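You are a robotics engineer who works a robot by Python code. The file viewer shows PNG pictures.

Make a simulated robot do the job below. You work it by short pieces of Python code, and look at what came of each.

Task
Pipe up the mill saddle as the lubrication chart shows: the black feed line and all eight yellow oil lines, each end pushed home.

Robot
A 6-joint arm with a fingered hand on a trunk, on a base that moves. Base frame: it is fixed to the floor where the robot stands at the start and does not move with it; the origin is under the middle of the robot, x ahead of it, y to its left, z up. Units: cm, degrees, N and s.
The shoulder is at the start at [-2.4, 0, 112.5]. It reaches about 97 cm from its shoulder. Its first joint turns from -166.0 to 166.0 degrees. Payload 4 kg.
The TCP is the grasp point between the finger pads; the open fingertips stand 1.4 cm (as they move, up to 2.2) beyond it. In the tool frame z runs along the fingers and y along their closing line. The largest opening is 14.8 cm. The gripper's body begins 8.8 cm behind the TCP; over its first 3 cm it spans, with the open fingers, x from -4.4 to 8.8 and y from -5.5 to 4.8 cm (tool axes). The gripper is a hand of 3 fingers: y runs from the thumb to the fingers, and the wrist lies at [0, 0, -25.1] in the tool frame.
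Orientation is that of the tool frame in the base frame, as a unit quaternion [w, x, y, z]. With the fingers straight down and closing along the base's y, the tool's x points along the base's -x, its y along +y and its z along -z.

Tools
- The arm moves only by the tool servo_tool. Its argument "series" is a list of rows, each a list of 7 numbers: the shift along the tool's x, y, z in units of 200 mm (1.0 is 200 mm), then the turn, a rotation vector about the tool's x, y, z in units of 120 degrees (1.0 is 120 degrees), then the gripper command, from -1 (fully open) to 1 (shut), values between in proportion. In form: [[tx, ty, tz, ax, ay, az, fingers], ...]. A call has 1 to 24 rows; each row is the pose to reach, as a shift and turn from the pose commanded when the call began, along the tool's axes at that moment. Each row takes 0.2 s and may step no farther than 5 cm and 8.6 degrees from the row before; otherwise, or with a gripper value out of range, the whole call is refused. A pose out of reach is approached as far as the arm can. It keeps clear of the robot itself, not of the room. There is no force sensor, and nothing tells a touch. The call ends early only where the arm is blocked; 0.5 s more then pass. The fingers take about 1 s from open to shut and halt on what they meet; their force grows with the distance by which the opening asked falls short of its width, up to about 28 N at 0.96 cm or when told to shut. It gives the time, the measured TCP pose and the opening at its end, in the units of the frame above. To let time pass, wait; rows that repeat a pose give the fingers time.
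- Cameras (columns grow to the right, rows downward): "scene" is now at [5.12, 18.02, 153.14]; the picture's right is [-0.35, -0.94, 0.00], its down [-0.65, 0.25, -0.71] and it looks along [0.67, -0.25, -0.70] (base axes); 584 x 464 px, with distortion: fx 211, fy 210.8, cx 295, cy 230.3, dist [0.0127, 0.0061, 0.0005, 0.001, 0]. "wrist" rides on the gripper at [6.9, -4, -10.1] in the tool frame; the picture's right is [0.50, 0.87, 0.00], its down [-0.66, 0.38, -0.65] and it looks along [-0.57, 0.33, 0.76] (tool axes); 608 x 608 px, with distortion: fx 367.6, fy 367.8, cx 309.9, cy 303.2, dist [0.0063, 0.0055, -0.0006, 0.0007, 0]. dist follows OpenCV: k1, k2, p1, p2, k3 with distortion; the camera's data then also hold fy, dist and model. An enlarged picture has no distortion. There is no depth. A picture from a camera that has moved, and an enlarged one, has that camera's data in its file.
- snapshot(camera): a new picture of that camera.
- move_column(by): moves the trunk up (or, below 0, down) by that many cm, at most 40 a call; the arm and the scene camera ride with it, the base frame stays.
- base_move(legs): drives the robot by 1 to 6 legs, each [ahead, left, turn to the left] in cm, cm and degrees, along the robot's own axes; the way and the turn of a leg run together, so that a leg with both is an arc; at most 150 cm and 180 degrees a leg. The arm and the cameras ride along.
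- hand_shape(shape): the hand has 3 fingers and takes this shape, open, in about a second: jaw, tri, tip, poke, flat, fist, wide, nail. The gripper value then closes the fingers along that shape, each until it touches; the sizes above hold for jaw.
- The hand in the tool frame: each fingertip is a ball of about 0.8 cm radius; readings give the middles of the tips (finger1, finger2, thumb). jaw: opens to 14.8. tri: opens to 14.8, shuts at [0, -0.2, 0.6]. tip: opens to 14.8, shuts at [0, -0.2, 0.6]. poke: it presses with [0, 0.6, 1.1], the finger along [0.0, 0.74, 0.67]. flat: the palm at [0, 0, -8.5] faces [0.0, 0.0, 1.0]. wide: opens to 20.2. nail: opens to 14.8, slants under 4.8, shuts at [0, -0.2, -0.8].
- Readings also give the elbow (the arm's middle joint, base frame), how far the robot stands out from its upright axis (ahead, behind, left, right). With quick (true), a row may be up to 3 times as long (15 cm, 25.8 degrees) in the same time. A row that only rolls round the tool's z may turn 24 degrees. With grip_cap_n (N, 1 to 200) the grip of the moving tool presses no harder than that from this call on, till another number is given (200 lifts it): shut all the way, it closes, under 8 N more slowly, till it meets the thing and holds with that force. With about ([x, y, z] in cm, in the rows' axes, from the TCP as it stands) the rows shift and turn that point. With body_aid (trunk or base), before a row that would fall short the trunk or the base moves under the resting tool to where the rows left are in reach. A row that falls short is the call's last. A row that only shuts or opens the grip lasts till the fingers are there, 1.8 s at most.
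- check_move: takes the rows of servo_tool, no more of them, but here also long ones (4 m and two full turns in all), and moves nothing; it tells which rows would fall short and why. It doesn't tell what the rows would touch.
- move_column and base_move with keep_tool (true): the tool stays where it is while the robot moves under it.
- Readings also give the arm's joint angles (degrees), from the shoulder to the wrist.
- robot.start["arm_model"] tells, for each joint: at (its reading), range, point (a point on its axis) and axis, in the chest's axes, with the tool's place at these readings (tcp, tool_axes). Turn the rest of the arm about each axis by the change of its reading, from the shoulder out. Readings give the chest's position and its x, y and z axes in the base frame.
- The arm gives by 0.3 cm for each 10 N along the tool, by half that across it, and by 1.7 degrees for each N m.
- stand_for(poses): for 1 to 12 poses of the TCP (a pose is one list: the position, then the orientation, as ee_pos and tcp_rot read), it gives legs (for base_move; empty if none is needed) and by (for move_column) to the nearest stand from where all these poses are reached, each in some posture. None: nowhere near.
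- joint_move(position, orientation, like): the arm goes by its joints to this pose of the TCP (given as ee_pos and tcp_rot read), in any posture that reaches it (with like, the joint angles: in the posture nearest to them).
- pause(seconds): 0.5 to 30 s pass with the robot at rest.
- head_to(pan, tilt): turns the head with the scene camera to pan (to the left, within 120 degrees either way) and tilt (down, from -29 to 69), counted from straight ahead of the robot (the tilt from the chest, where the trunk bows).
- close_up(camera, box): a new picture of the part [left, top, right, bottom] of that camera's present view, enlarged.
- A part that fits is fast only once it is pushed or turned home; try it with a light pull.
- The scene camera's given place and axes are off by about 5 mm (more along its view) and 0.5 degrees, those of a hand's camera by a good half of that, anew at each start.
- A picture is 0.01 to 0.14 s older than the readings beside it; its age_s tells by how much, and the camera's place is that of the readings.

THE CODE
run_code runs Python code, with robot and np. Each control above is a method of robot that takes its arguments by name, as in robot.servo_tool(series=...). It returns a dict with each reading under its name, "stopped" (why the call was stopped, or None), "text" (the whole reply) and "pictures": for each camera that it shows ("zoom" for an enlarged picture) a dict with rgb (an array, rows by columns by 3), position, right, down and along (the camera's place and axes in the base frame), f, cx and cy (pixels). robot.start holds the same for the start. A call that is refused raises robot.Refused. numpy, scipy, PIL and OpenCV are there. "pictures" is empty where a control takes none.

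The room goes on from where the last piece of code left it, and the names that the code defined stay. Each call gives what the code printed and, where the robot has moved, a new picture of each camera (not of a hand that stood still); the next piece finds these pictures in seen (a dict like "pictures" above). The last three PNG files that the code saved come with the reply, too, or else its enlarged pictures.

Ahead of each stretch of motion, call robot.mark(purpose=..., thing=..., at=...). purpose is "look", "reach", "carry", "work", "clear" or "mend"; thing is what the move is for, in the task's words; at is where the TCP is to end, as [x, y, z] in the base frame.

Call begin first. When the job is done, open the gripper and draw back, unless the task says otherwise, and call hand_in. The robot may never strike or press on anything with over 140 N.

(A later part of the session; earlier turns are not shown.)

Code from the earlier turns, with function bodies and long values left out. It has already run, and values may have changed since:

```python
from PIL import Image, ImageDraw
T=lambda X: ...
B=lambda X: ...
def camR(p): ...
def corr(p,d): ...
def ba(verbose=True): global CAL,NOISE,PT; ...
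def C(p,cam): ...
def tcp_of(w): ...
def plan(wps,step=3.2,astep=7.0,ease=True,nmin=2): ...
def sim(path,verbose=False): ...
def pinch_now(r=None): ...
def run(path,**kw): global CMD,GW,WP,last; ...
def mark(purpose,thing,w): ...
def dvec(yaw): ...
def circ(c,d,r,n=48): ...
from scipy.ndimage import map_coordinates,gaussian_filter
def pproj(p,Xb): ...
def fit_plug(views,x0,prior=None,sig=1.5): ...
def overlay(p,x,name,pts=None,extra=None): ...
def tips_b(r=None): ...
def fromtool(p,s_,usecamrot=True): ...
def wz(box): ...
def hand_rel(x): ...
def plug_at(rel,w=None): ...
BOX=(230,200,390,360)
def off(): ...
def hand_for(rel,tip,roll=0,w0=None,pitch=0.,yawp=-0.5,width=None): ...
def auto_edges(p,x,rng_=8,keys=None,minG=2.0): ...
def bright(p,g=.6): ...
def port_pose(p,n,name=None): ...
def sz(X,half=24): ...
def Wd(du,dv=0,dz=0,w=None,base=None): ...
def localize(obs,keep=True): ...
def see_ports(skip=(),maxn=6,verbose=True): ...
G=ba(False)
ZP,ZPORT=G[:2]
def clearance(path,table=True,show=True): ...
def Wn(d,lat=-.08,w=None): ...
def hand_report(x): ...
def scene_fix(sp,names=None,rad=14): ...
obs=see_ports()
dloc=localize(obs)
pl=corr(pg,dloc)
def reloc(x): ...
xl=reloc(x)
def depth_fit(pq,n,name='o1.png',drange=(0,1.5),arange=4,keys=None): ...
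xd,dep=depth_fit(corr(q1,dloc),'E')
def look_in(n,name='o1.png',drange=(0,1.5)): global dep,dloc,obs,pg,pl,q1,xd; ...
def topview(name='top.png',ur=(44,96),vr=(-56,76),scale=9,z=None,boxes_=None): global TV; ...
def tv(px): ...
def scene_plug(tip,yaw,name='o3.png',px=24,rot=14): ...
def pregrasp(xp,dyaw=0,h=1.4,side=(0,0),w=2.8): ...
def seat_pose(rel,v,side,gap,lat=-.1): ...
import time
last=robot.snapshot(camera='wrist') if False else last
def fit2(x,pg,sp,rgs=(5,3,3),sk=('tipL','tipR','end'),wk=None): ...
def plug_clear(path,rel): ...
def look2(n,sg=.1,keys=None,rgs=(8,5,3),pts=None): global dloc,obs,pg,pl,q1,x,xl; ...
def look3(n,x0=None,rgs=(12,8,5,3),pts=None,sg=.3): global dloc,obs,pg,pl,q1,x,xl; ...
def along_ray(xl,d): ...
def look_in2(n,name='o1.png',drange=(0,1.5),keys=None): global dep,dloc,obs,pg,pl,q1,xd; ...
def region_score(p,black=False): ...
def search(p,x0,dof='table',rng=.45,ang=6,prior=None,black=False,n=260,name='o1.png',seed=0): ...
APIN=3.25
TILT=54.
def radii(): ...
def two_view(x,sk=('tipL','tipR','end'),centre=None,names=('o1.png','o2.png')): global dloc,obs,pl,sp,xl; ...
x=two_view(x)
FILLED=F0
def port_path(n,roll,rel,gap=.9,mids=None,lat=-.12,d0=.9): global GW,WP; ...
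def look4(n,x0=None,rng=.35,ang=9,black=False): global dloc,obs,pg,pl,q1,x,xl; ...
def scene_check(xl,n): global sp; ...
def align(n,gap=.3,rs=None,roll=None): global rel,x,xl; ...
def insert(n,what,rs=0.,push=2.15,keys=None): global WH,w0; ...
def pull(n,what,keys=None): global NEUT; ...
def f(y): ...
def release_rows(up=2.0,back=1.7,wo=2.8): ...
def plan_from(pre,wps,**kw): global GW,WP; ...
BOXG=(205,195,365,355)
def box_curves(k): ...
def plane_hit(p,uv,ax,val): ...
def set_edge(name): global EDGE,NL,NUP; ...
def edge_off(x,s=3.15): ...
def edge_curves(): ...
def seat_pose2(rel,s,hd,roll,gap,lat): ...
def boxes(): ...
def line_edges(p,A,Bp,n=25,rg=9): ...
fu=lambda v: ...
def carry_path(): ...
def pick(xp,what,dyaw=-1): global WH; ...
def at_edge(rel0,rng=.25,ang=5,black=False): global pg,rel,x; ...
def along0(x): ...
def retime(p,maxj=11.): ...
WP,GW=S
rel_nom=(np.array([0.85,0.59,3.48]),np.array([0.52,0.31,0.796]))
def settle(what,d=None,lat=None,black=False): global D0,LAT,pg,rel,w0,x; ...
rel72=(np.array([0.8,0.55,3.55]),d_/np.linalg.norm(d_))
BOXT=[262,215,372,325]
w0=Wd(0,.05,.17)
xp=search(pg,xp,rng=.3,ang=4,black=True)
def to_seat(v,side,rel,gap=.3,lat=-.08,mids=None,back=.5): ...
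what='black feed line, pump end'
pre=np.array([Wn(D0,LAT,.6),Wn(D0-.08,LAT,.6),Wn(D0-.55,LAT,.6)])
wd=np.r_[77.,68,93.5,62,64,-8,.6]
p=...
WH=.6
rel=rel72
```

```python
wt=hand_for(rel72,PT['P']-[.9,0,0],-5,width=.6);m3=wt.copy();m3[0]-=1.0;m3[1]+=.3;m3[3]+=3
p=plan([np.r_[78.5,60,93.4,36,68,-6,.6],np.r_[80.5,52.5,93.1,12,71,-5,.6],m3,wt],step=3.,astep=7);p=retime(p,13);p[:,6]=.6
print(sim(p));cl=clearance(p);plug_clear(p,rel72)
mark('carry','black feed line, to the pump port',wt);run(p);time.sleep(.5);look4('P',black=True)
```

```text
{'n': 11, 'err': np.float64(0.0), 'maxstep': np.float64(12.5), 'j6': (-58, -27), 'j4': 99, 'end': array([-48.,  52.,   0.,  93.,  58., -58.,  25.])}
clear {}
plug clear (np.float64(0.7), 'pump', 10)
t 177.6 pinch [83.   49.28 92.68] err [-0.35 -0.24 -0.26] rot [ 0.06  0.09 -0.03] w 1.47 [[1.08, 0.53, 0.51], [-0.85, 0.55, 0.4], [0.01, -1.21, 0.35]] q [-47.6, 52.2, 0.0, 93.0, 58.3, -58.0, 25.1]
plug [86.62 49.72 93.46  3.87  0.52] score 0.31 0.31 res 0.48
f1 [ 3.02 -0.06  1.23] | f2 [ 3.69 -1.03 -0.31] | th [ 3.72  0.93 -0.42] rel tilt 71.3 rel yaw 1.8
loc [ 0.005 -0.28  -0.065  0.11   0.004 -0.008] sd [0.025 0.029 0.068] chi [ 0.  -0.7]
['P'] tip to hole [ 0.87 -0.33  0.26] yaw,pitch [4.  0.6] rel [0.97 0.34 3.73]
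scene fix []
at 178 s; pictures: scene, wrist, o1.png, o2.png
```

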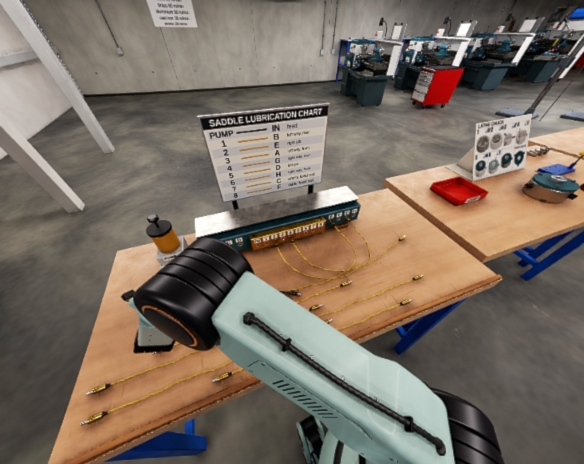

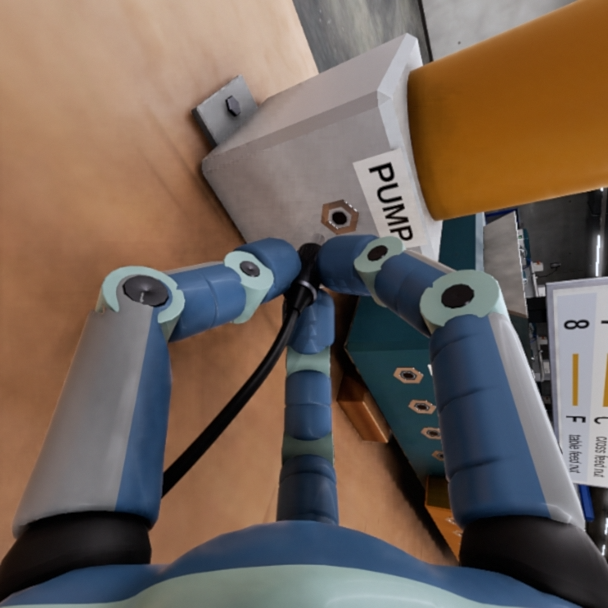

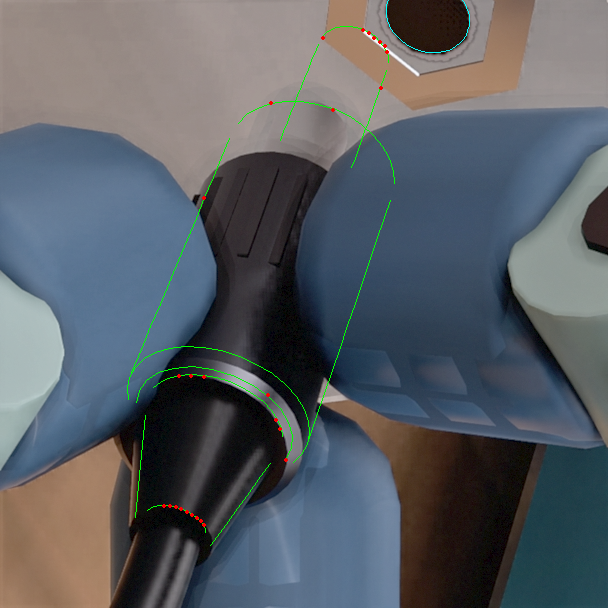

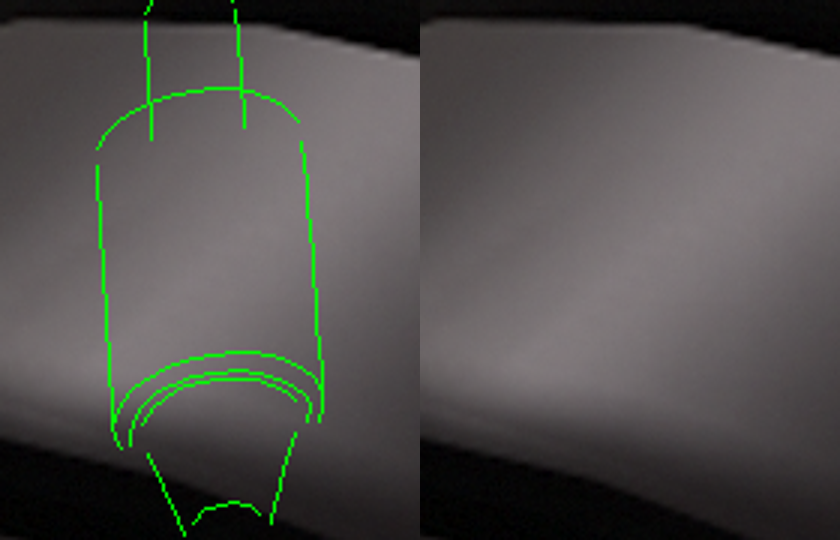

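```python
s_=robot.snapshot(camera='wrist'); print(s_.keys())
def refresh():
    global last
    s_=robot.snapshot(camera='wrist')
    if 'ee_pos' in s_: last=s_
refresh();print((pinch_now()-WP[:3]).round(2),last['fingertips'])
q1=pg=wz(BOXT);overlay(bright(pg,.42),None,'o1.png')
```

```text
dict_keys(['stopped', 'text', 'taken', 'pictures'])
[-0.35 -0.24 -0.26] [[1.08, 0.53, 0.51], [-0.85, 0.55, 0.4], [0.01, -1.21, 0.35]]
at 178 s; pictures: o1.png
```

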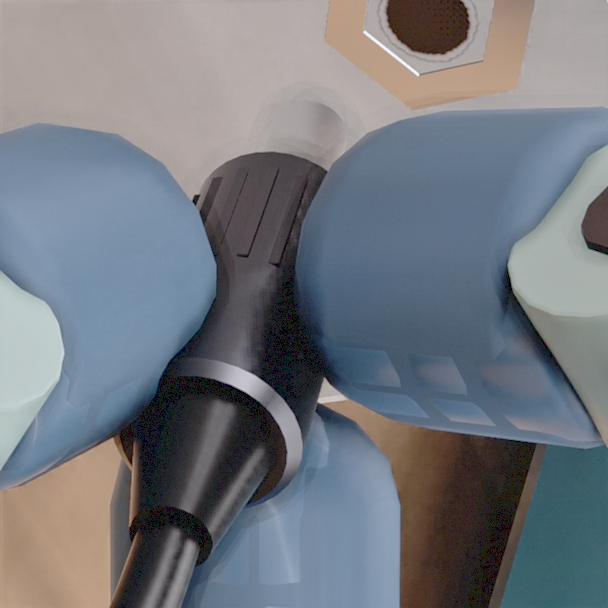

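```python
pw={'front':[(222,165),(250,154),(275,152),(305,158),(324,170)],'end':[(276,109),(300,100),(330,108),(343,125)],'ch1':[(190,358),(225,361),(262,378),(291,411),(301,445)],'rear':[(175,394),(205,390),(240,403),(266,428),(273,460)],'bootL':[(259,488),(220,538)],'bootR':[(131,460),(131,520)],'cord':[(143,533),(168,524),(192,536)]}
x,sd,res=fit_plug([(pg,pw)],x);print(x.round(2),sd.round(2),res.round(1))
def polish(x,n,rgs=(4,3),keys=None):
    global xl,obs,dloc,pl
    for rg in rgs:
        e=auto_edges(pg,x,rg,keys=keys,minG=1.2);x,sd,res=fit_plug([(pg,e)],x)
    print(x.round(2),sd.round(2),np.abs(res).mean().round(2));hand_report(x)
    obs=see_ports(verbose=True);dloc=localize(obs);pl=corr(pg,dloc);xl=reloc(x);print('tip to hole',(PT[n]-xl[:3]).round(2),xl[3:].round(1),hand_rel(x)[0].round(2))
    overlay(bright(pl,.45),xl,'o1.png',e,extra=[circ(PT[n],np.array([1.,0,0]),.345)]);return x
x=polish(x,'P')
```

```text
[86.19 49.41 93.05 -3.19 -7.68] [0.07 0.04 0.04 0.29 0.23] [ 1.2  1.   0.3 -0.5  0.6 -1.9  0.2 -0.1 -0.5 -1.3 -2.9 -2.9 -0.8  0.3  2.2 -0.3 -0.4 -0.2  1.4  0.9  2.6 -0.  -0.9  4.7  6.1  6. ]
[86.27 49.35 93.01 -3.41 -7.6 ] [0.04 0.03 0.02 0.15 0.12] 0.36
f1 [ 2.87 -0.08  1.28] | f2 [ 3.19 -1.09 -0.33] | th [ 3.42  0.85 -0.46] rel tilt 80.1 rel yaw -4.7
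P [ 0.   -0.37 -0.16] 0.349 0.009 True | D [ 0.    1.04 -0.37] 1.138 0.065 False | 
loc [ 0.005 -0.28  -0.065  0.11   0.004 -0.008] sd [0.025 0.029 0.068] chi [ 0.  -0.7]
tip to hole [1.22 0.03 0.71] [-3.3 -7.6] [0.32 0.32 3.52]
at 178 s; pictures: o1.png
```

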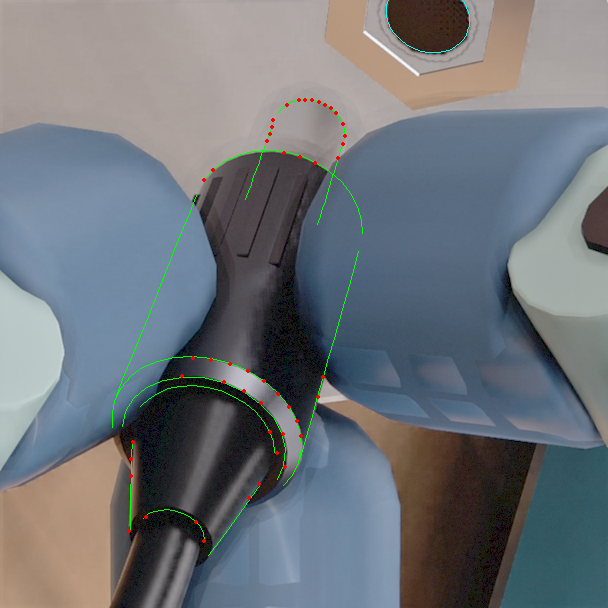

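```python
def size_fix(n,gain=.8):
    """use the hole's apparent size for the range when few ports are in view"""
    global pl,xl,dloc
    p=[o[1] for o in obs if o[0]==n][0];pc=corr(C(p,'w'),dloc);X,rad=port_pose(pc,n);r=B(PT[n])-pc['position'];dd=(1-.345/rad)*r*gain
    print('rad',round(rad,4),'range shift',round(np.linalg.norm(dd)*np.sign(rad-.345),2));dloc=dloc.copy();dloc[:3]+=camR(pg).T@dd;pl=corr(pg,dloc);xl=reloc(x);print('tip to hole',(PT[n]-xl[:3]).round(2))
size_fix('P');dlocP=dloc.copy()
align('P',gap=.45,rs=.05)
q1=pg=wz(BOXT);x=polish(plug_at(rel),'P',rgs=(6,4,3))
```

```text
rad 0.344 range shift -0.04
tip to hole [1.26 0.02 0.69]
[84.19 49.41 93.23  4.13 79.71 -5.    0.6 ]
clear {}
t 178.6 pinch [84.23 49.33 93.09] err [ 0.04 -0.08 -0.14] rot [-0.03  0.17 -0.41] w 1.47 [[1.08, 0.53, 0.51], [-0.85, 0.55, 0.4], [0.01, -1.21, 0.35]] q [-46.3, 55.1, 0.0, 92.9, 49.4, -64.8, 30.7]
[87.43 49.51 93.87 -0.81 -0.1 ] [0.05 0.02 0.02 0.15 0.14] 0.42
f1 [ 2.88 -0.05  1.26] | f2 [ 3.2  -1.06 -0.35] | th [ 3.42  0.88 -0.48] rel tilt 80.0 rel yaw -4.5
P [ 0.   -0.05  0.27] 0.113 0.194 False | A [ 0.   -0.32  0.05] 0.341 0.009 True | B [ 0.   -0.35  0.05] 0.341 0.008 True | 
loc [-0.104 -0.132  0.046  0.068 -0.051 -0.008] sd [0.034 0.035 0.064] chi [-0.6 -0.5  0.3  0.2]
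tip to hole [0.13 0.   0.01] [-0.7 -0.1] [0.33 0.32 3.53]
at 179 s; pictures: scene, wrist, o1.png
```

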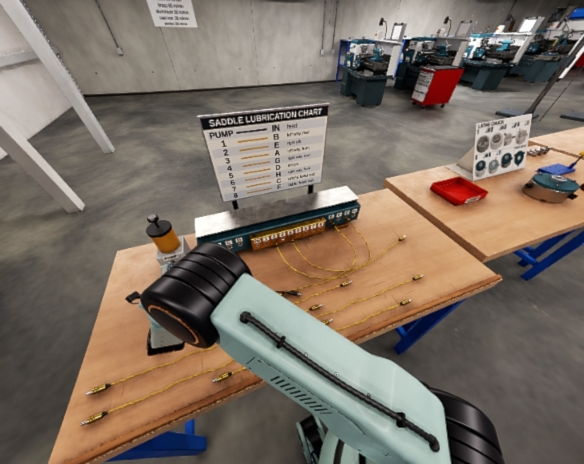

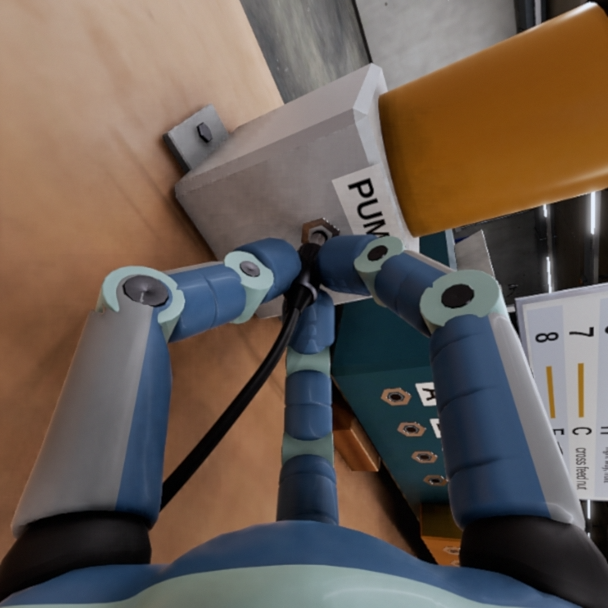

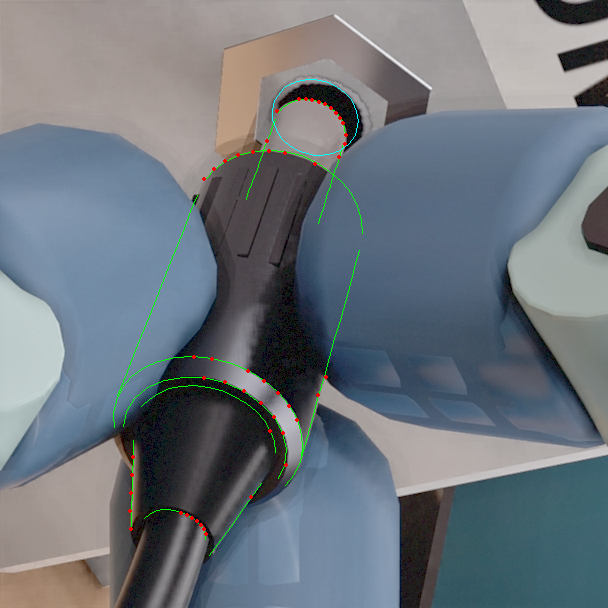

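```python
def Wp(s,k=0.,w=None):
    """feed by s; k (0..1) leans against the arm's sideways give under load"""
    P,R=tcp_of(w0);z=T(R[:,2]);perp=z-np.array([z[0],0,0]);return Wd(*(np.array([s,G[2]*-s,0])+perp*z[0]*.45*k),w=w)
def insert(n,what,rs=0.,push=2.3,keys=None):
    global w0,WH
    e=PT[n]-along_ray(xl,rs)[:3];w0=np.r_[WP,WH];gap=e[0]
    mark('work',what+': push home',Wd(gap+1.3,e[1],e[2]))
    run(([Wd(.05,e[1],e[2])] if gap>.15 or np.hypot(*e[1:])>.06 else [])+[Wd(gap,e[1],e[2]),Wd(gap+.3,e[1],e[2]),Wd(gap+.6,e[1],e[2])],grip_cap_n=9)
    w0=Wd(gap,e[1],e[2]);time.sleep(.2);look_in2(n,'o1.png',(-.1,.9),keys)
    if dep<.27: print('NOT IN');return False
    WH=0.;run([Wp(s,k,WH) for s,k in((.75,.2),(1.1,.5),(1.5,.8),(1.9,1),(push,1))],grip_cap_n=21);time.sleep(.2);look_in2(n,'o2.png',(.6,1.5),keys)
    if dep<1.2: print('NOT HOME');return False
    return pull(n,what,keys)
ok=insert('P',what);print(ok)
```

```text
t 179.4 pinch [84.83 49.6  93.12] err [-0.1   0.19 -0.12] rot [-0.03  0.17 -0.41] w 1.47 [[0.92, 0.58, 0.51], [-0.85, 0.55, 0.4], [0.01, -1.21, 0.35]] q [-45.9, 55.5, 0.0, 91.9, 49.2, -64.2, 30.3]
loc [-0.042 -0.052  0.015  0.016 -0.038  0.037] sd [0.028 0.023 0.054] chi [ 0.1 -0.4  0.  -0.2  0.1  0.2 -0.1  0.1 -0.2  0. ]
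P depth 0.43 yaw,pitch [-1.2  2.2] off [-0.02  0.01] score 0.36
f1 [ 2.88 -0.    1.33] | f2 [ 3.22 -0.9  -0.16] | th [ 3.49  1.04 -0.28] rel tilt 77.8 rel yaw -5.6
cam [74.56 56.78 99.49]
t 180.8 pinch [85.85 49.36 93.11] err [-0.77 -0.05 -0.05] rot [-0.1   0.23 -0.17] w 1.61 [[0.83, 0.37, 0.38], [-0.89, 0.35, 0.34], [0.04, -1.1, 0.38]] q [-45.1, 56.0, 0.0, 90.2, 48.8, -62.9, 29.5]
loc [-0.062 -0.08  -0.003  0.001 -0.003 -0.006] sd [0.03  0.029 0.057] chi [-0.4 -0.5 -0.  -0.2  0.1  0.2  0.2  0.3]
P depth 1.25 yaw,pitch [0.8 1.1] off [0.01 0.  ] score 0.32
f1 [ 2.86 -0.03  1.09] | f2 [ 3.14 -0.9  -0.37] | th [ 3.2   0.82 -0.3 ] rel tilt 78.7 rel yaw -3.8
cam [75.54 56.7  99.54]
t 181.6 pinch [85.83 49.33 93.14] err [ 0.38 -0.08 -0.1 ] rot [-0.18  0.13 -0.39] w 1.49 [[0.8, 0.54, 0.28], [-0.9, 0.53, 0.32], [-0.02, -1.23, 0.44]] q [-45.3, 55.8, 0.0, 90.7, 49.0, -63.4, 29.7]
loc [-0.058 -0.123  0.007  0.009 -0.025  0.029] sd [0.029 0.029 0.057] chi [-0.1 -0.7  0.1 -0.4 -0.1  0.3 -0.1  0.6]
P depth 1.28 yaw,pitch [-0.8  0.7] off [-0.01  0.06] score 0.34
f1 [ 2.97 -0.22  1.13] | f2 [ 3.13 -1.08 -0.33] | th [ 3.2   0.88 -0.47] rel tilt 79.3 rel yaw -5.1
cam [75.58 56.66 99.53]
True
at 182 s; pictures: scene, wrist, o1.png, o2.png, o3.png
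```

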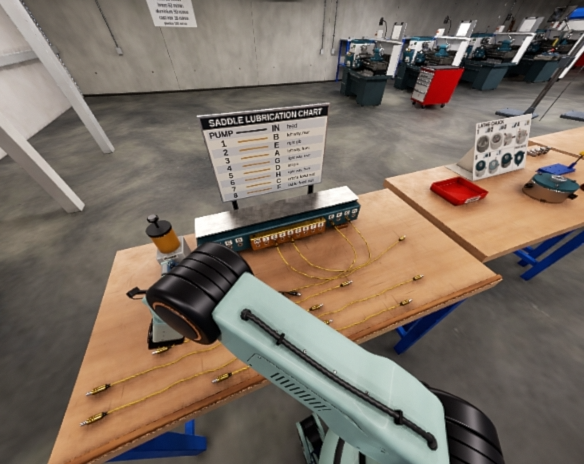

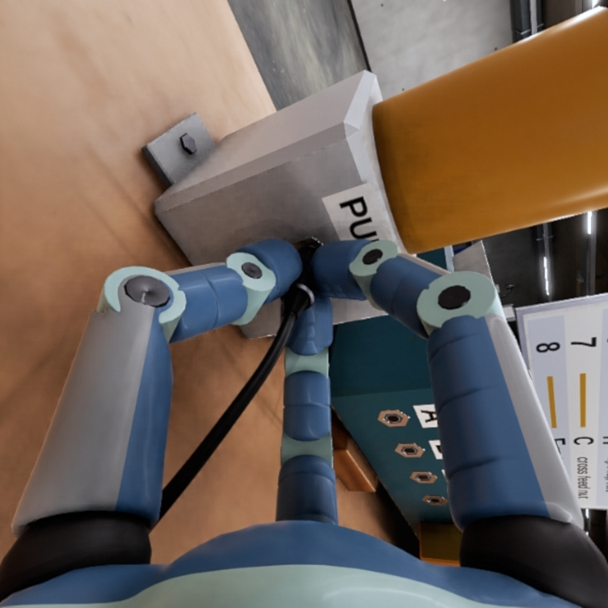

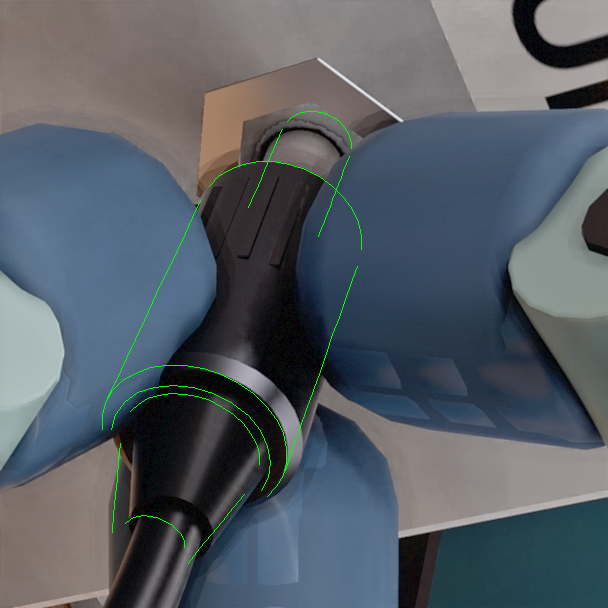

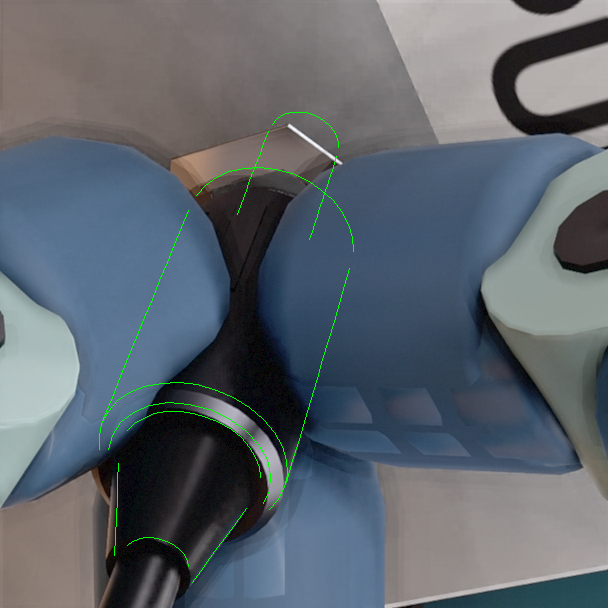

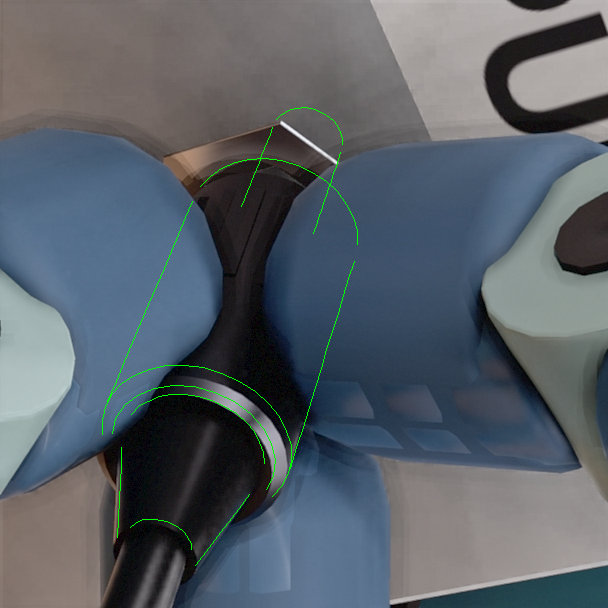

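```python
FILLED.add('P');topview(ur=(50,96),vr=(-30,46),scale=12)
sk=sz(np.array([66,15,ZP]),14);overlay(bright(sk,.8),None,'o1.png')
```

```text
at 182 s; pictures: top.png, o1.png
```

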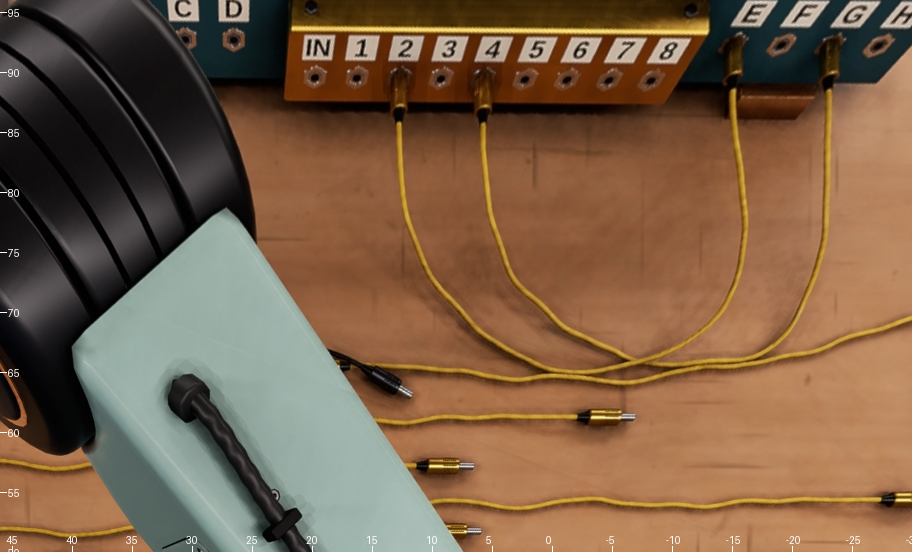

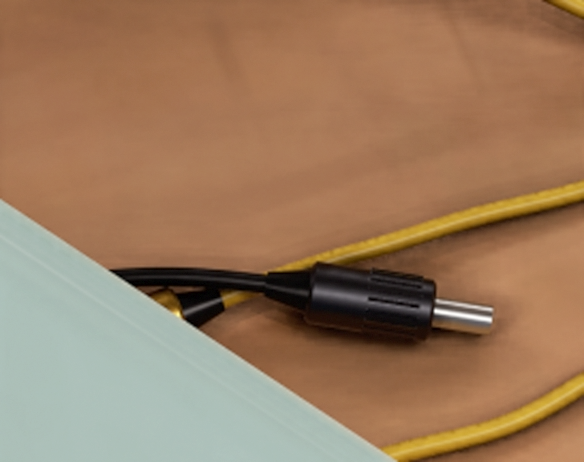

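```python
sk=sz(np.array([64.5,14,ZP]),10)
tipx=plane_hit(sk,pproj(sk,np.array([63,11.5,ZP]))[0],2,ZP)
xk=search(sk,np.r_[63,11.6,ZP,-120,0],rng=.7,ang=8,black=True,name='o1.png',n=400)
# yellow cord centre line near it
rgb=sk['rgb'].astype(float);yel=(rgb[...,1]-rgb[...,2]>75)&(rgb[...,0]>110)
pts=[]
for c_ in range(20,584,25):
    r_=np.where(yel[:,c_])[0]
    for g in np.split(r_,np.where(np.diff(r_)>3)[0]+1):
        if len(g)>8: pts.append(plane_hit(sk,(c_,g.mean()),2,88.2)[:2])
print(np.round(sorted(pts,key=lambda a:(round(a[0]/4),a[1])),2).tolist())
gp=xk[:3]-APIN*dvec(xk[3]);print('pinch',gp.round(2),'far pad',(gp+1.4*dvec(xk[3]+90)).round(2),'open',(gp+2.3*dvec(xk[3]+90)).round(2))
pre,c=release_rows();wg=pregrasp(xk,dyaw=0,h=1.6,w=3.2)
p=plan_from(pre,[c,np.r_[78,44,98,-15,60,0,2.8],np.r_[70,27,97,-75,55,0,3.],np.r_[65.5,16,93,-113,54,0,3.2],wg],step=4.2,astep=7.5);print(sim(p));cl=clearance(p[3:])
```

```text
plug [  62.79   11.78   88.63 -121.3    -0.  ] score 0.57 0.56 res 0.58
[[61.31, 9.26], [61.23, 9.86], [61.11, 10.47], [60.99, 11.08], [60.89, 11.68], [60.84, 12.25], [60.85, 12.79], [60.9, 13.32], [60.97, 13.83], [61.02, 14.36], [65.18, 7.54], [65.2, 8.11], [65.21, 8.7], [65.27, 9.25], [65.31, 9.81], [65.38, 10.36], [65.44, 10.92], [65.48, 11.48], [65.5, 12.04], [65.52, 12.6], [65.58, 13.15]]
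pinch [64.48 14.56 88.63] far pad [65.68 13.83 88.63] open [66.44 13.36 88.63]
{'n': 22, 'err': np.float64(0.0), 'maxstep': np.float64(10.8), 'j6': (-88, -54), 'j4': 99, 'end': array([-24.,  47.,   0.,  88., 150., -87.,  42.])}
clear {'table': (1.14, 'f2', 18)}
at 182 s; pictures: o1.png
```

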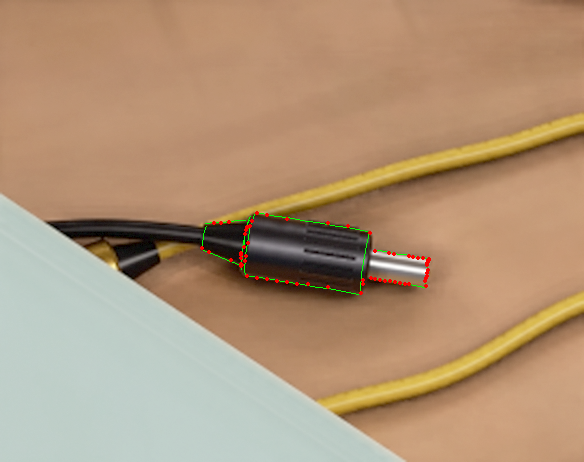

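```python
what='black feed line, IN end';xp=xk.copy()
wg=np.r_[xp[:2]-1.0*dvec(xp[3])[:2],ZP+1.5,xp[3],TILT,0,2.2]
p=plan_from(pre,[c,np.r_[78,44,98,-15,60,0,2.8],np.r_[69.5,26,97,-75,55,0,2.5],np.r_[64.3,14.3,93,-113,54,0,2.2],wg],step=4.2,astep=7.5);print(sim(p));cl=clearance(p[3:])
mark('reach',what,wg);run(p,grip_cap_n=5);time.sleep(.4)
pg=wz((170,230,370,430));xs=xp.copy();xp=search(pg,xp,rng=.25,ang=4,black=True);print((xp-xs).round(2))
sp=scene_fix(sz(PT['P']-[1.5,0,0],9));overlay(bright(sp,.7),np.r_[PT['P']+[1.27,0,0],-.5,0],'o2.png')
topview(ur=(50,96),vr=(-10,66),scale=12)
```

```text
{'n': 22, 'err': np.float64(0.0), 'maxstep': np.float64(10.8), 'j6': (-85, -54), 'j4': 98, 'end': array([-22.,  46.,   0.,  93., 149., -84.,  42.])}
clear {'table': (1.25, 'f2', 18)}
t 186.4 pinch [63.27 12.5  90.3 ] err [-0.04 -0.14  0.17] rot [-0.31  0.02 -0.18] w 2.22 [[1.61, 1.06, 0.68], [-1.68, 0.94, 0.66], [-0.08, -1.9, 0.56]] q [-22.4, 45.7, 0.0, 92.6, 149.1, -84.9, 42.4]
plug [  62.33   11.91   88.63 -125.66    0.  ] score 0.31 0.33 res 0.55
[-0.47  0.13 -0.   -4.36  0.  ]
scene fix []
at 186 s; pictures: scene, wrist, o1.png, o2.png, top.png
```

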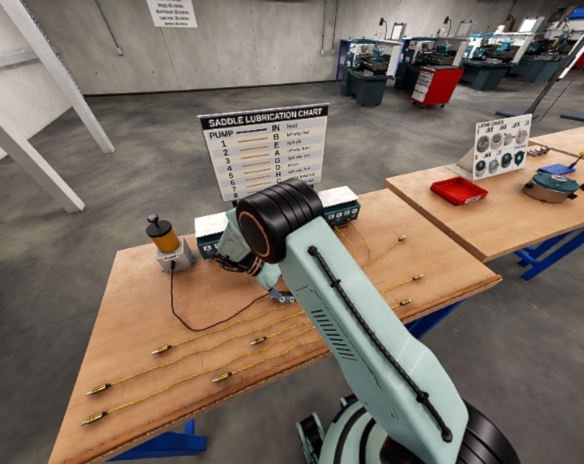

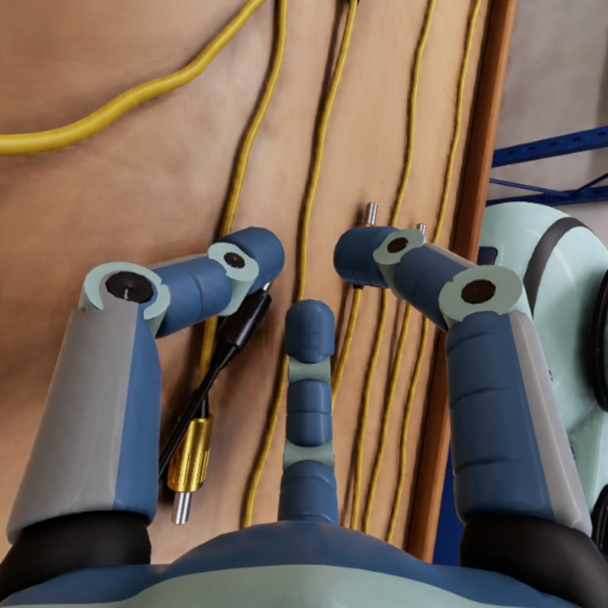

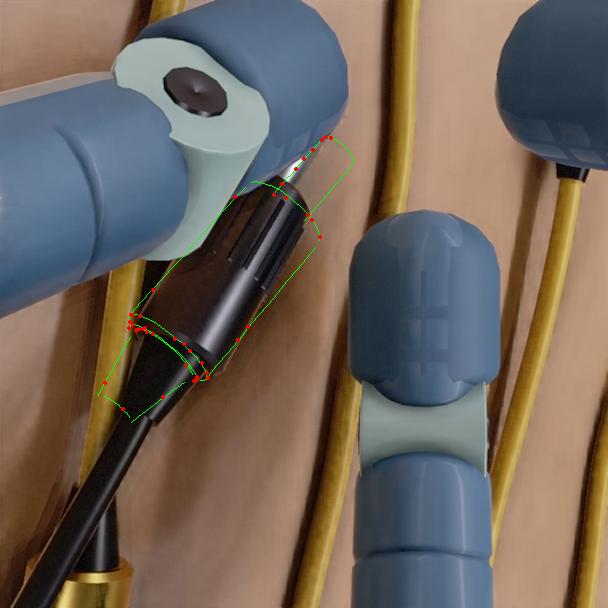

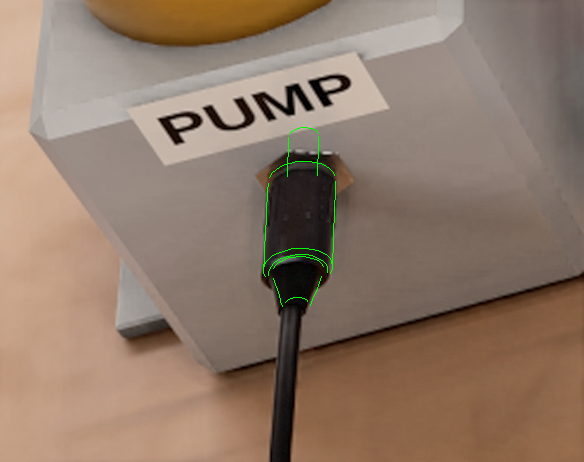

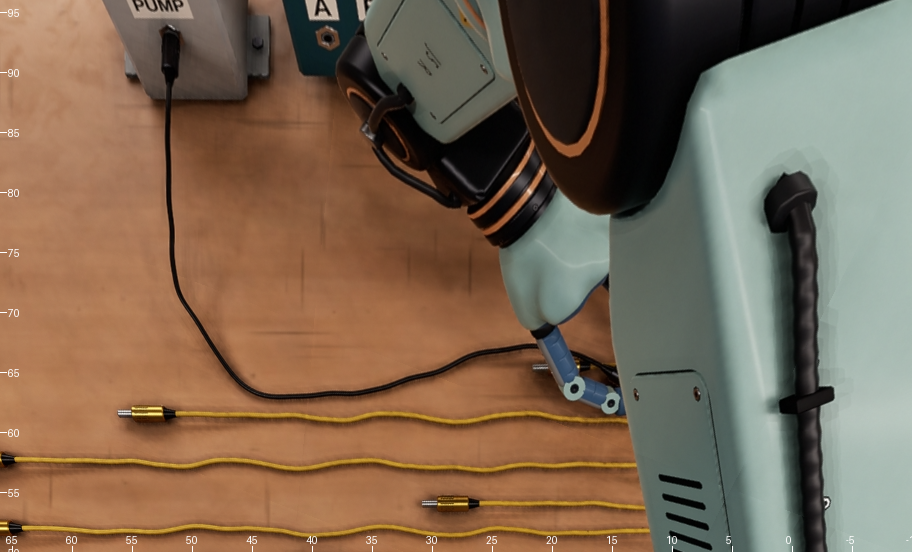

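```python
sp=sz(PT['P']-[.8,0,0],4);overlay(bright(sp,.55),None,'o2.png');print(pproj(sp,PT['P']),sp['f'])
pg=wz((190,265,300,375));overlay(bright(pg,.5),xs,'o1.png')
```

```text
[[295.008 210.259]] 3403.6
at 186 s; pictures: o2.png, o1.png
```

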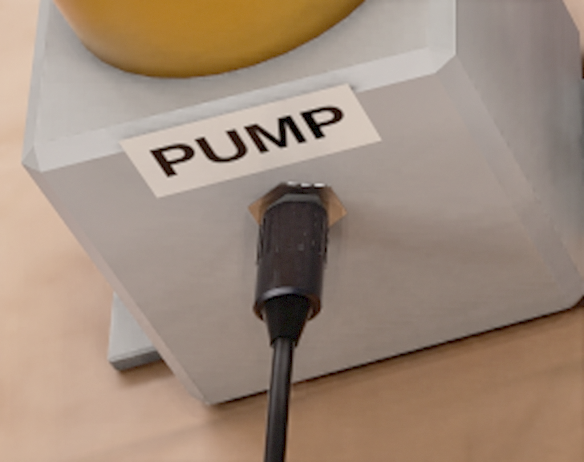

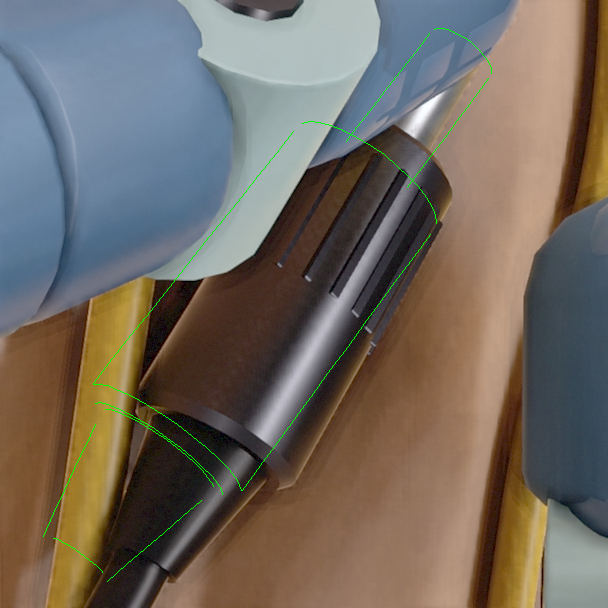

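```python
pw={'ch1':[(160,388),(200,402),(250,431),(286,463)],'rear':[(165,411),(215,429),(260,468)],'bodyL':[(300,472),(365,350),(448,203)],'bodyR':[(150,378),(195,286)],'front':[(396,127),(430,159),(451,192)],'bootL':[(258,490),(181,574)],'bootR':[(146,437),(110,546)],'cord':[(126,550),(160,568)],'tipL':[(432,142),(464,88)]}
xf,sd,res=fit_plug([(pg,pw)],xs);print('free',xf.round(2),sd.round(2),np.abs(res).mean().round(2))
xp,sd,res=fit_plug([(pg,pw)],xs,lambda y:[(y[2]-ZP)/.03,y[4]/.7]);print('table',xp.round(2),np.abs(res).mean().round(2))
overlay(bright(pg,.5),xp,'o1.png')
full=C(fromtool(seen['wrist'],last),'w')
def loc_sl(X): d=X-xp[:3];return round(float(-d@dvec(xp[3])),2),round(float(d@dvec(xp[3]+90)),2)
for uv in((206,375),(209,335),(226,228),(232,200)): print('L3',loc_sl(plane_hit(full,uv,2,88.2)))
for uv in((303,290),(305,240),(281,385),(270,430)): print('L4',loc_sl(plane_hit(full,uv,2,88.2)))
print([loc_sl(t) for t in tips_b()],off().round(2))
```

```text
free [  62.81   11.58   88.5  -117.15   -5.6 ] [0.04 0.02 0.05 0.62 0.84] 1.49
table [  62.86   11.53   88.59 -115.99   -3.88] 1.79
L3 (5.12, -0.29)
L3 (3.82, 0.57)
L3 (0.11, 2.56)
L3 (-0.92, 3.03)
L4 (-0.53, -2.3)
L4 (-2.42, -0.88)
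L4 (3.69, -4.01)
L4 (5.62, -4.75)
[(-0.68, -0.33), (1.17, -1.7), (0.96, 1.56)] [-0.01 -0.08  0.14]
at 186 s; pictures: o1.png
```

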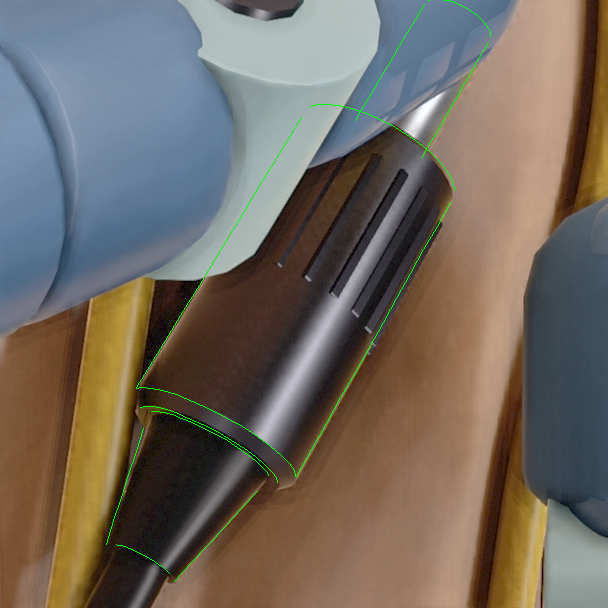

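```python
xp=(xf+xp)/2
pz=wz((170,150,370,350));rgb=pz['rgb'].astype(float);yel=(rgb[...,1]-rgb[...,2]>55)&(rgb[...,0]-rgb[...,1]<45)
out=[]
for r_ in range(10,608,40):
    c_=np.where(yel[r_])[0]
    for g in np.split(c_,np.where(np.diff(c_)>4)[0]+1):
        if len(g)>12:
            X=plane_hit(pz,(g.mean(),r_),2,88.21);out.append((*X[:2].round(2),*loc_sl(X),len(g)))
for o_ in sorted(out,key=lambda a:(round(a[0]/4),a[1])):
    if o_[0]>59 and o_[0]<67: print(np.array(o_))
print([loc_sl(t) for t in tips_b()],tips_b().round(2))
```

```text
[61.11  7.49 -4.41  0.28 16.  ]
[61.1   8.77 -3.27 -0.3  13.  ]
[60.97 10.01 -2.22 -0.98 14.  ]
[60.83 10.61 -1.74 -1.36 13.  ]
[60.72 11.22 -1.25 -1.74 14.  ]
[60.62 11.84 -0.74 -2.11 13.  ]
[65.01  7.38 -2.76  3.81 21.  ]
[65.03  7.94 -2.26  3.58 23.  ]
[65.04  8.49 -1.76  3.35 26.  ]
[65.06  9.04 -1.26  3.12 24.  ]
[65.09  9.59 -0.76  2.9  22.  ]
[65.04 10.11 -0.31  2.63 13.  ]
[65.03 14.31  3.44  0.73 13.  ]
[65.03 14.82  3.9   0.51 13.  ]
[(-0.7, -0.3), (1.14, -1.68), (0.97, 1.58)] [[62.26 11.07 92.5 ]
 [61.85 13.33 90.15]
 [64.68 11.72 90.19]]
at 186 s; pictures: 704_zoom.png
```

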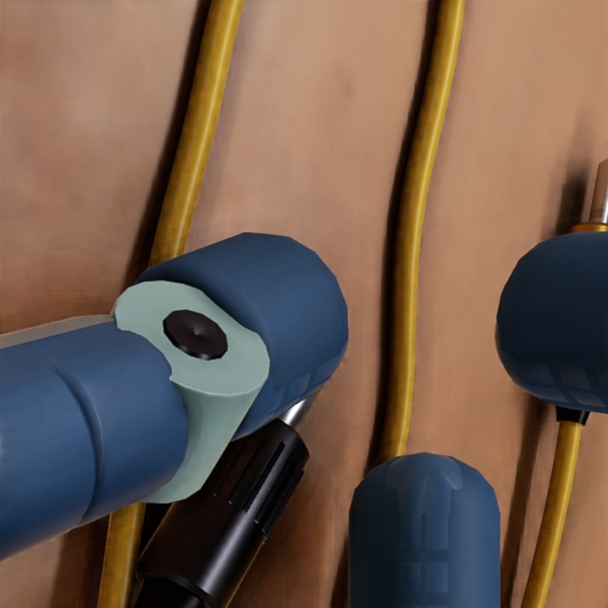

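```python
o=off()*.5;hd=xp[3]
def Ws(s,dz,w): return np.r_[xp[:2]-s*dvec(hd)[:2]-o[:2],ZP+dz-o[2],hd,TILT,0,w]
p=np.array([Ws(.4,1.0,1.85),Ws(.25,.35,1.85),Ws(.25,.0,1.85),Ws(.5,-.03,2.35),Ws(1.3,-.03,2.35),Ws(2.3,-.03,2.35),Ws(3.25,-.03,2.35)])
mark('reach',what,p[-1]);run(p,grip_cap_n=5);time.sleep(.4)
pg=wz(BOX);overlay(bright(pg,.5),xp,'o1.png')
```

```text
t 188.2 pinch [64.2  14.22 88.71] err [-0.09 -0.28  0.18] rot [-0.14 -0.12 -0.14] w 2.26 [[1.78, 0.95, 0.61], [-1.48, 1.26, 0.65], [-0.06, -1.69, 0.54]] q [-25.0, 48.1, 0.0, 90.9, 147.2, -84.0, 41.7]
at 188 s; pictures: scene, wrist, o1.png
```

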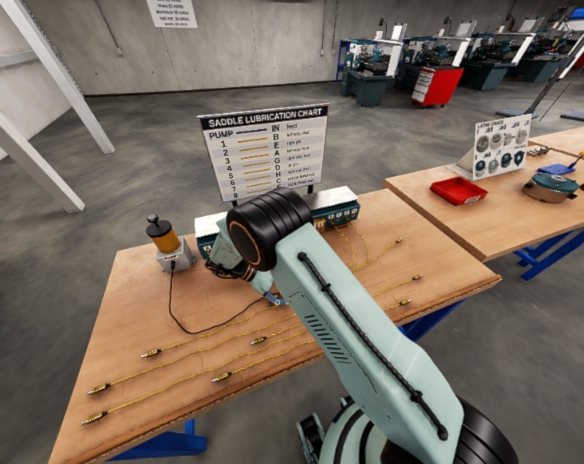

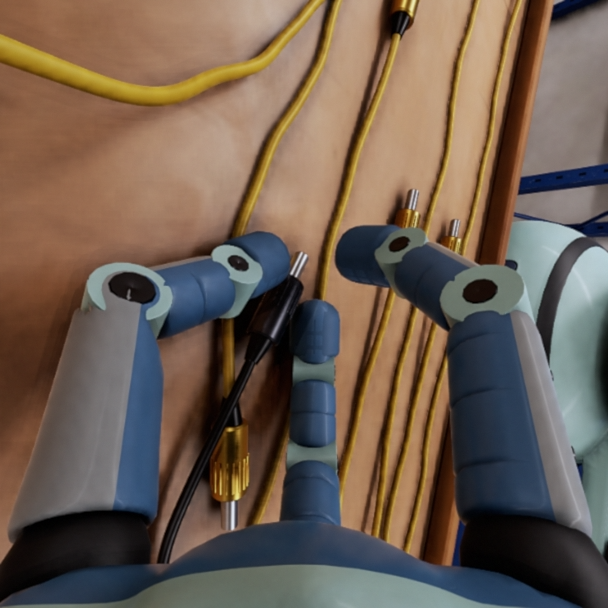

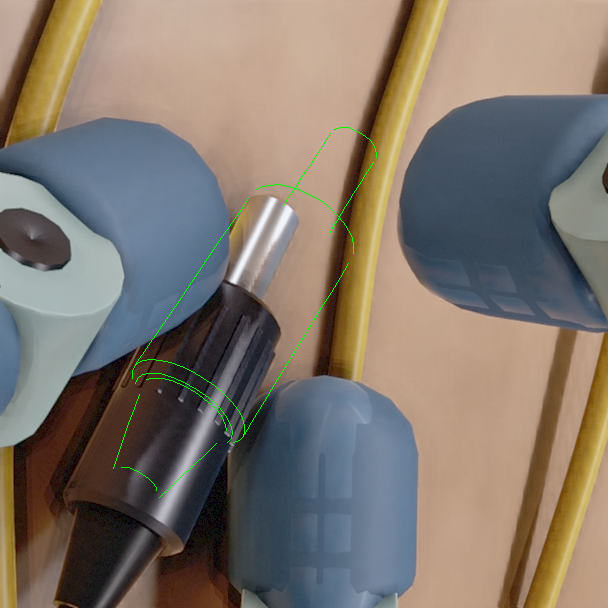

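```python
pw={'ch1':[(80,490),(125,500),(165,525),(183,545)],'rear':[(85,508),(125,516),(158,540)],'bodyL':[(190,530),(235,440),(277,340)],'bodyR':[(70,488),(115,385)],'front':[(228,281),(258,298),(278,322)],'bootL':[(155,555),(115,600)],'bootR':[(75,520),(56,590)],'end':[(258,197),(280,199),(296,215)],'tipL':[(290,240),(268,290)],'tipR':[(245,222),(228,272)]}
xp,sd,res=fit_plug([(pg,pw)],xp+[.8,1.6,0,0,0]);print('free',xp.round(2),sd.round(2),np.abs(res).mean().round(2));hand_report(xp)
def cords(boxes_,z=88.25):
    out=[]
    for b in boxes_:
        pz=wz(b);rgb=pz['rgb'].astype(float);yel=(rgb[...,1]-rgb[...,2]>38)&(rgb[...,0]-rgb[...,1]<40)&((rgb[...,1]-rgb[...,2])/(rgb[...,0]+1)>.45)
        for r_ in range(5,608,12):
            c_=np.where(yel[r_])[0]
            for g in np.split(c_,np.where(np.diff(c_)>4)[0]+1):
                if 8<len(g)<45: out.append(plane_hit(pz,(g.mean(),r_),2,z)[:2])
    return np.array(out)
def wrist_top(c,half=8,scale=45,z=88.25,name='o2.png',extra=()):
    """the hand camera's view laid on the bench plane"""
    us=np.arange(c[0]+half,c[0]-half,-1/scale);vs=np.arange(c[1]+half,c[1]-half,-1/scale);V,U=np.meshgrid(vs,us);X=np.c_[U.ravel(),V.ravel(),np.full(U.size,z)];out=np.zeros((len(X),3),np.uint8)
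    for b in((0,0,608,608),(150,100,450,400),(150,300,450,600)):
        p=wz(b);q=pproj(p,X);dep_=(B(X)-p['position'])@np.array(p['along']);ok=(q.min(1)>1)&(q.max(1)<606)&(dep_>1)
        for ch in range(3): out[ok,ch]=map_coordinates(p['rgb'][...,ch],[q[ok,1],q[ok,0]],order=1)
    im=Image.fromarray((255*(out.reshape(len(us),len(vs),3)/255.)**.7).astype(np.uint8));dr=ImageDraw.Draw(im);f=lambda X:((c[1]+half-X[1])*scale,(c[0]+half-X[0])*scale)
    for u in range(int(c[0]-half)+1,int(c[0]+half)+1): dr.text((2,f((u,0))[1]-5),str(u),fill='white')
    for v in range(int(c[1]-half)+1,int(c[1]+half)+1): dr.text((f((0,v))[0]-5,im.height-12),str(v),fill='white')
    for t in list(tips_b()[1:])+list(extra): a=f(t);dr.ellipse([a[0]-.82*scale,a[1]-.82*scale,a[0]+.82*scale,a[1]+.82*scale],outline='cyan')
    dr.line([f(xp[:3]),f(xp[:3]-4.77*dvec(xp[3]))],fill='lime');im.save(name)
wrist_top((64,15));print(tips_b().round(2))
```

```text
free [  63.56   12.56   88.39 -107.51   -2.57] [0.06 0.03 0.06 0.69 0.99] 1.63
f1 [ 0.15 -0.08  2.64] | f2 [ 1.87 -1.73  0.38] | th [1.57 1.53 0.24] rel tilt 56.7 rel yaw 9.2
[[63.47 12.63 91.03]
 [62.47 14.85 88.84]
 [65.49 13.59 88.71]]
at 188 s; pictures: o2.png
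```

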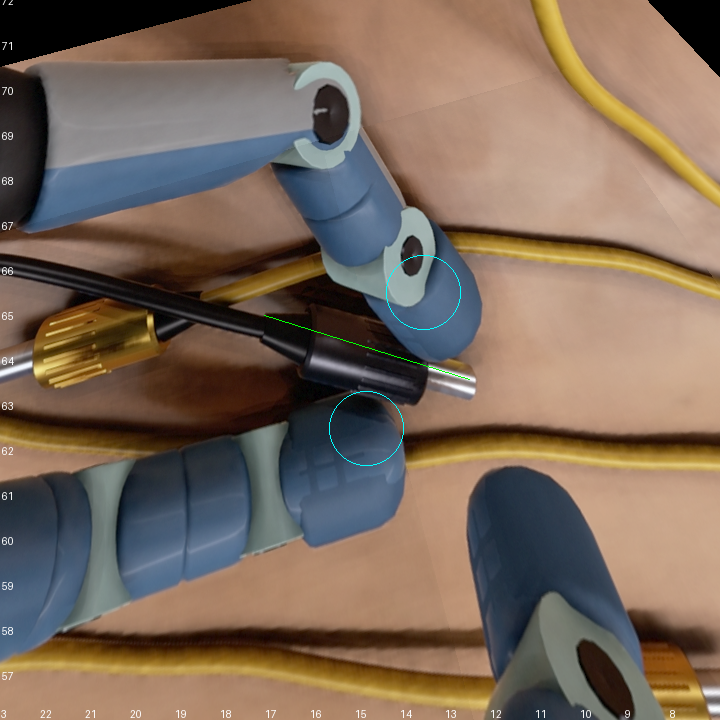

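```python
b=np.r_[WP,GW];hd=-110.;cur=pinch_now();cur[2]=b[2]
def Wq(back,dz,w,yaw,lat=0.): return np.r_[(cur-back*dvec(hd)+lat*dvec(hd+90))[:2],b[2]+dz,yaw,TILT,0,w]
p=np.array([Wq(.15,.22,3.3,-114,.1),Wq(.4,.45,4.2,-111,.15),Wq(.45,.47,4.2,-110,.15),Wq(.7,1.15,3.7,-109,.15),Wq(1.5,.95,2.7,-109,.15)])
mark('mend','black feed line, IN end: push the cords aside',p[-1]);run(p,grip_cap_n=9);time.sleep(.4)
pg=wz(BOXG);xs=xp.copy();xp=search(pg,xp,'free',rng=.4,ang=7,black=True,n=500);overlay(bright(pg,.5),xp,'o1.png');wrist_top((64,15))
```

```text
t 189.7 pinch [65.03 15.65 89.57] err [0.17 0.07 0.09] rot [-0.04  0.15  0.01] w 3.04 [[1.39, 0.76, 0.42], [-1.53, 0.82, 0.4], [-0.01, -2.05, 0.48]] q [-27.9, 46.7, 0.0, 92.5, 143.5, -82.7, 39.4]
plug [  62.76   12.84   88.83 -116.3     5.24] score 0.3 0.32 res 0.56
at 190 s; pictures: scene, wrist, o1.png, o2.png
```

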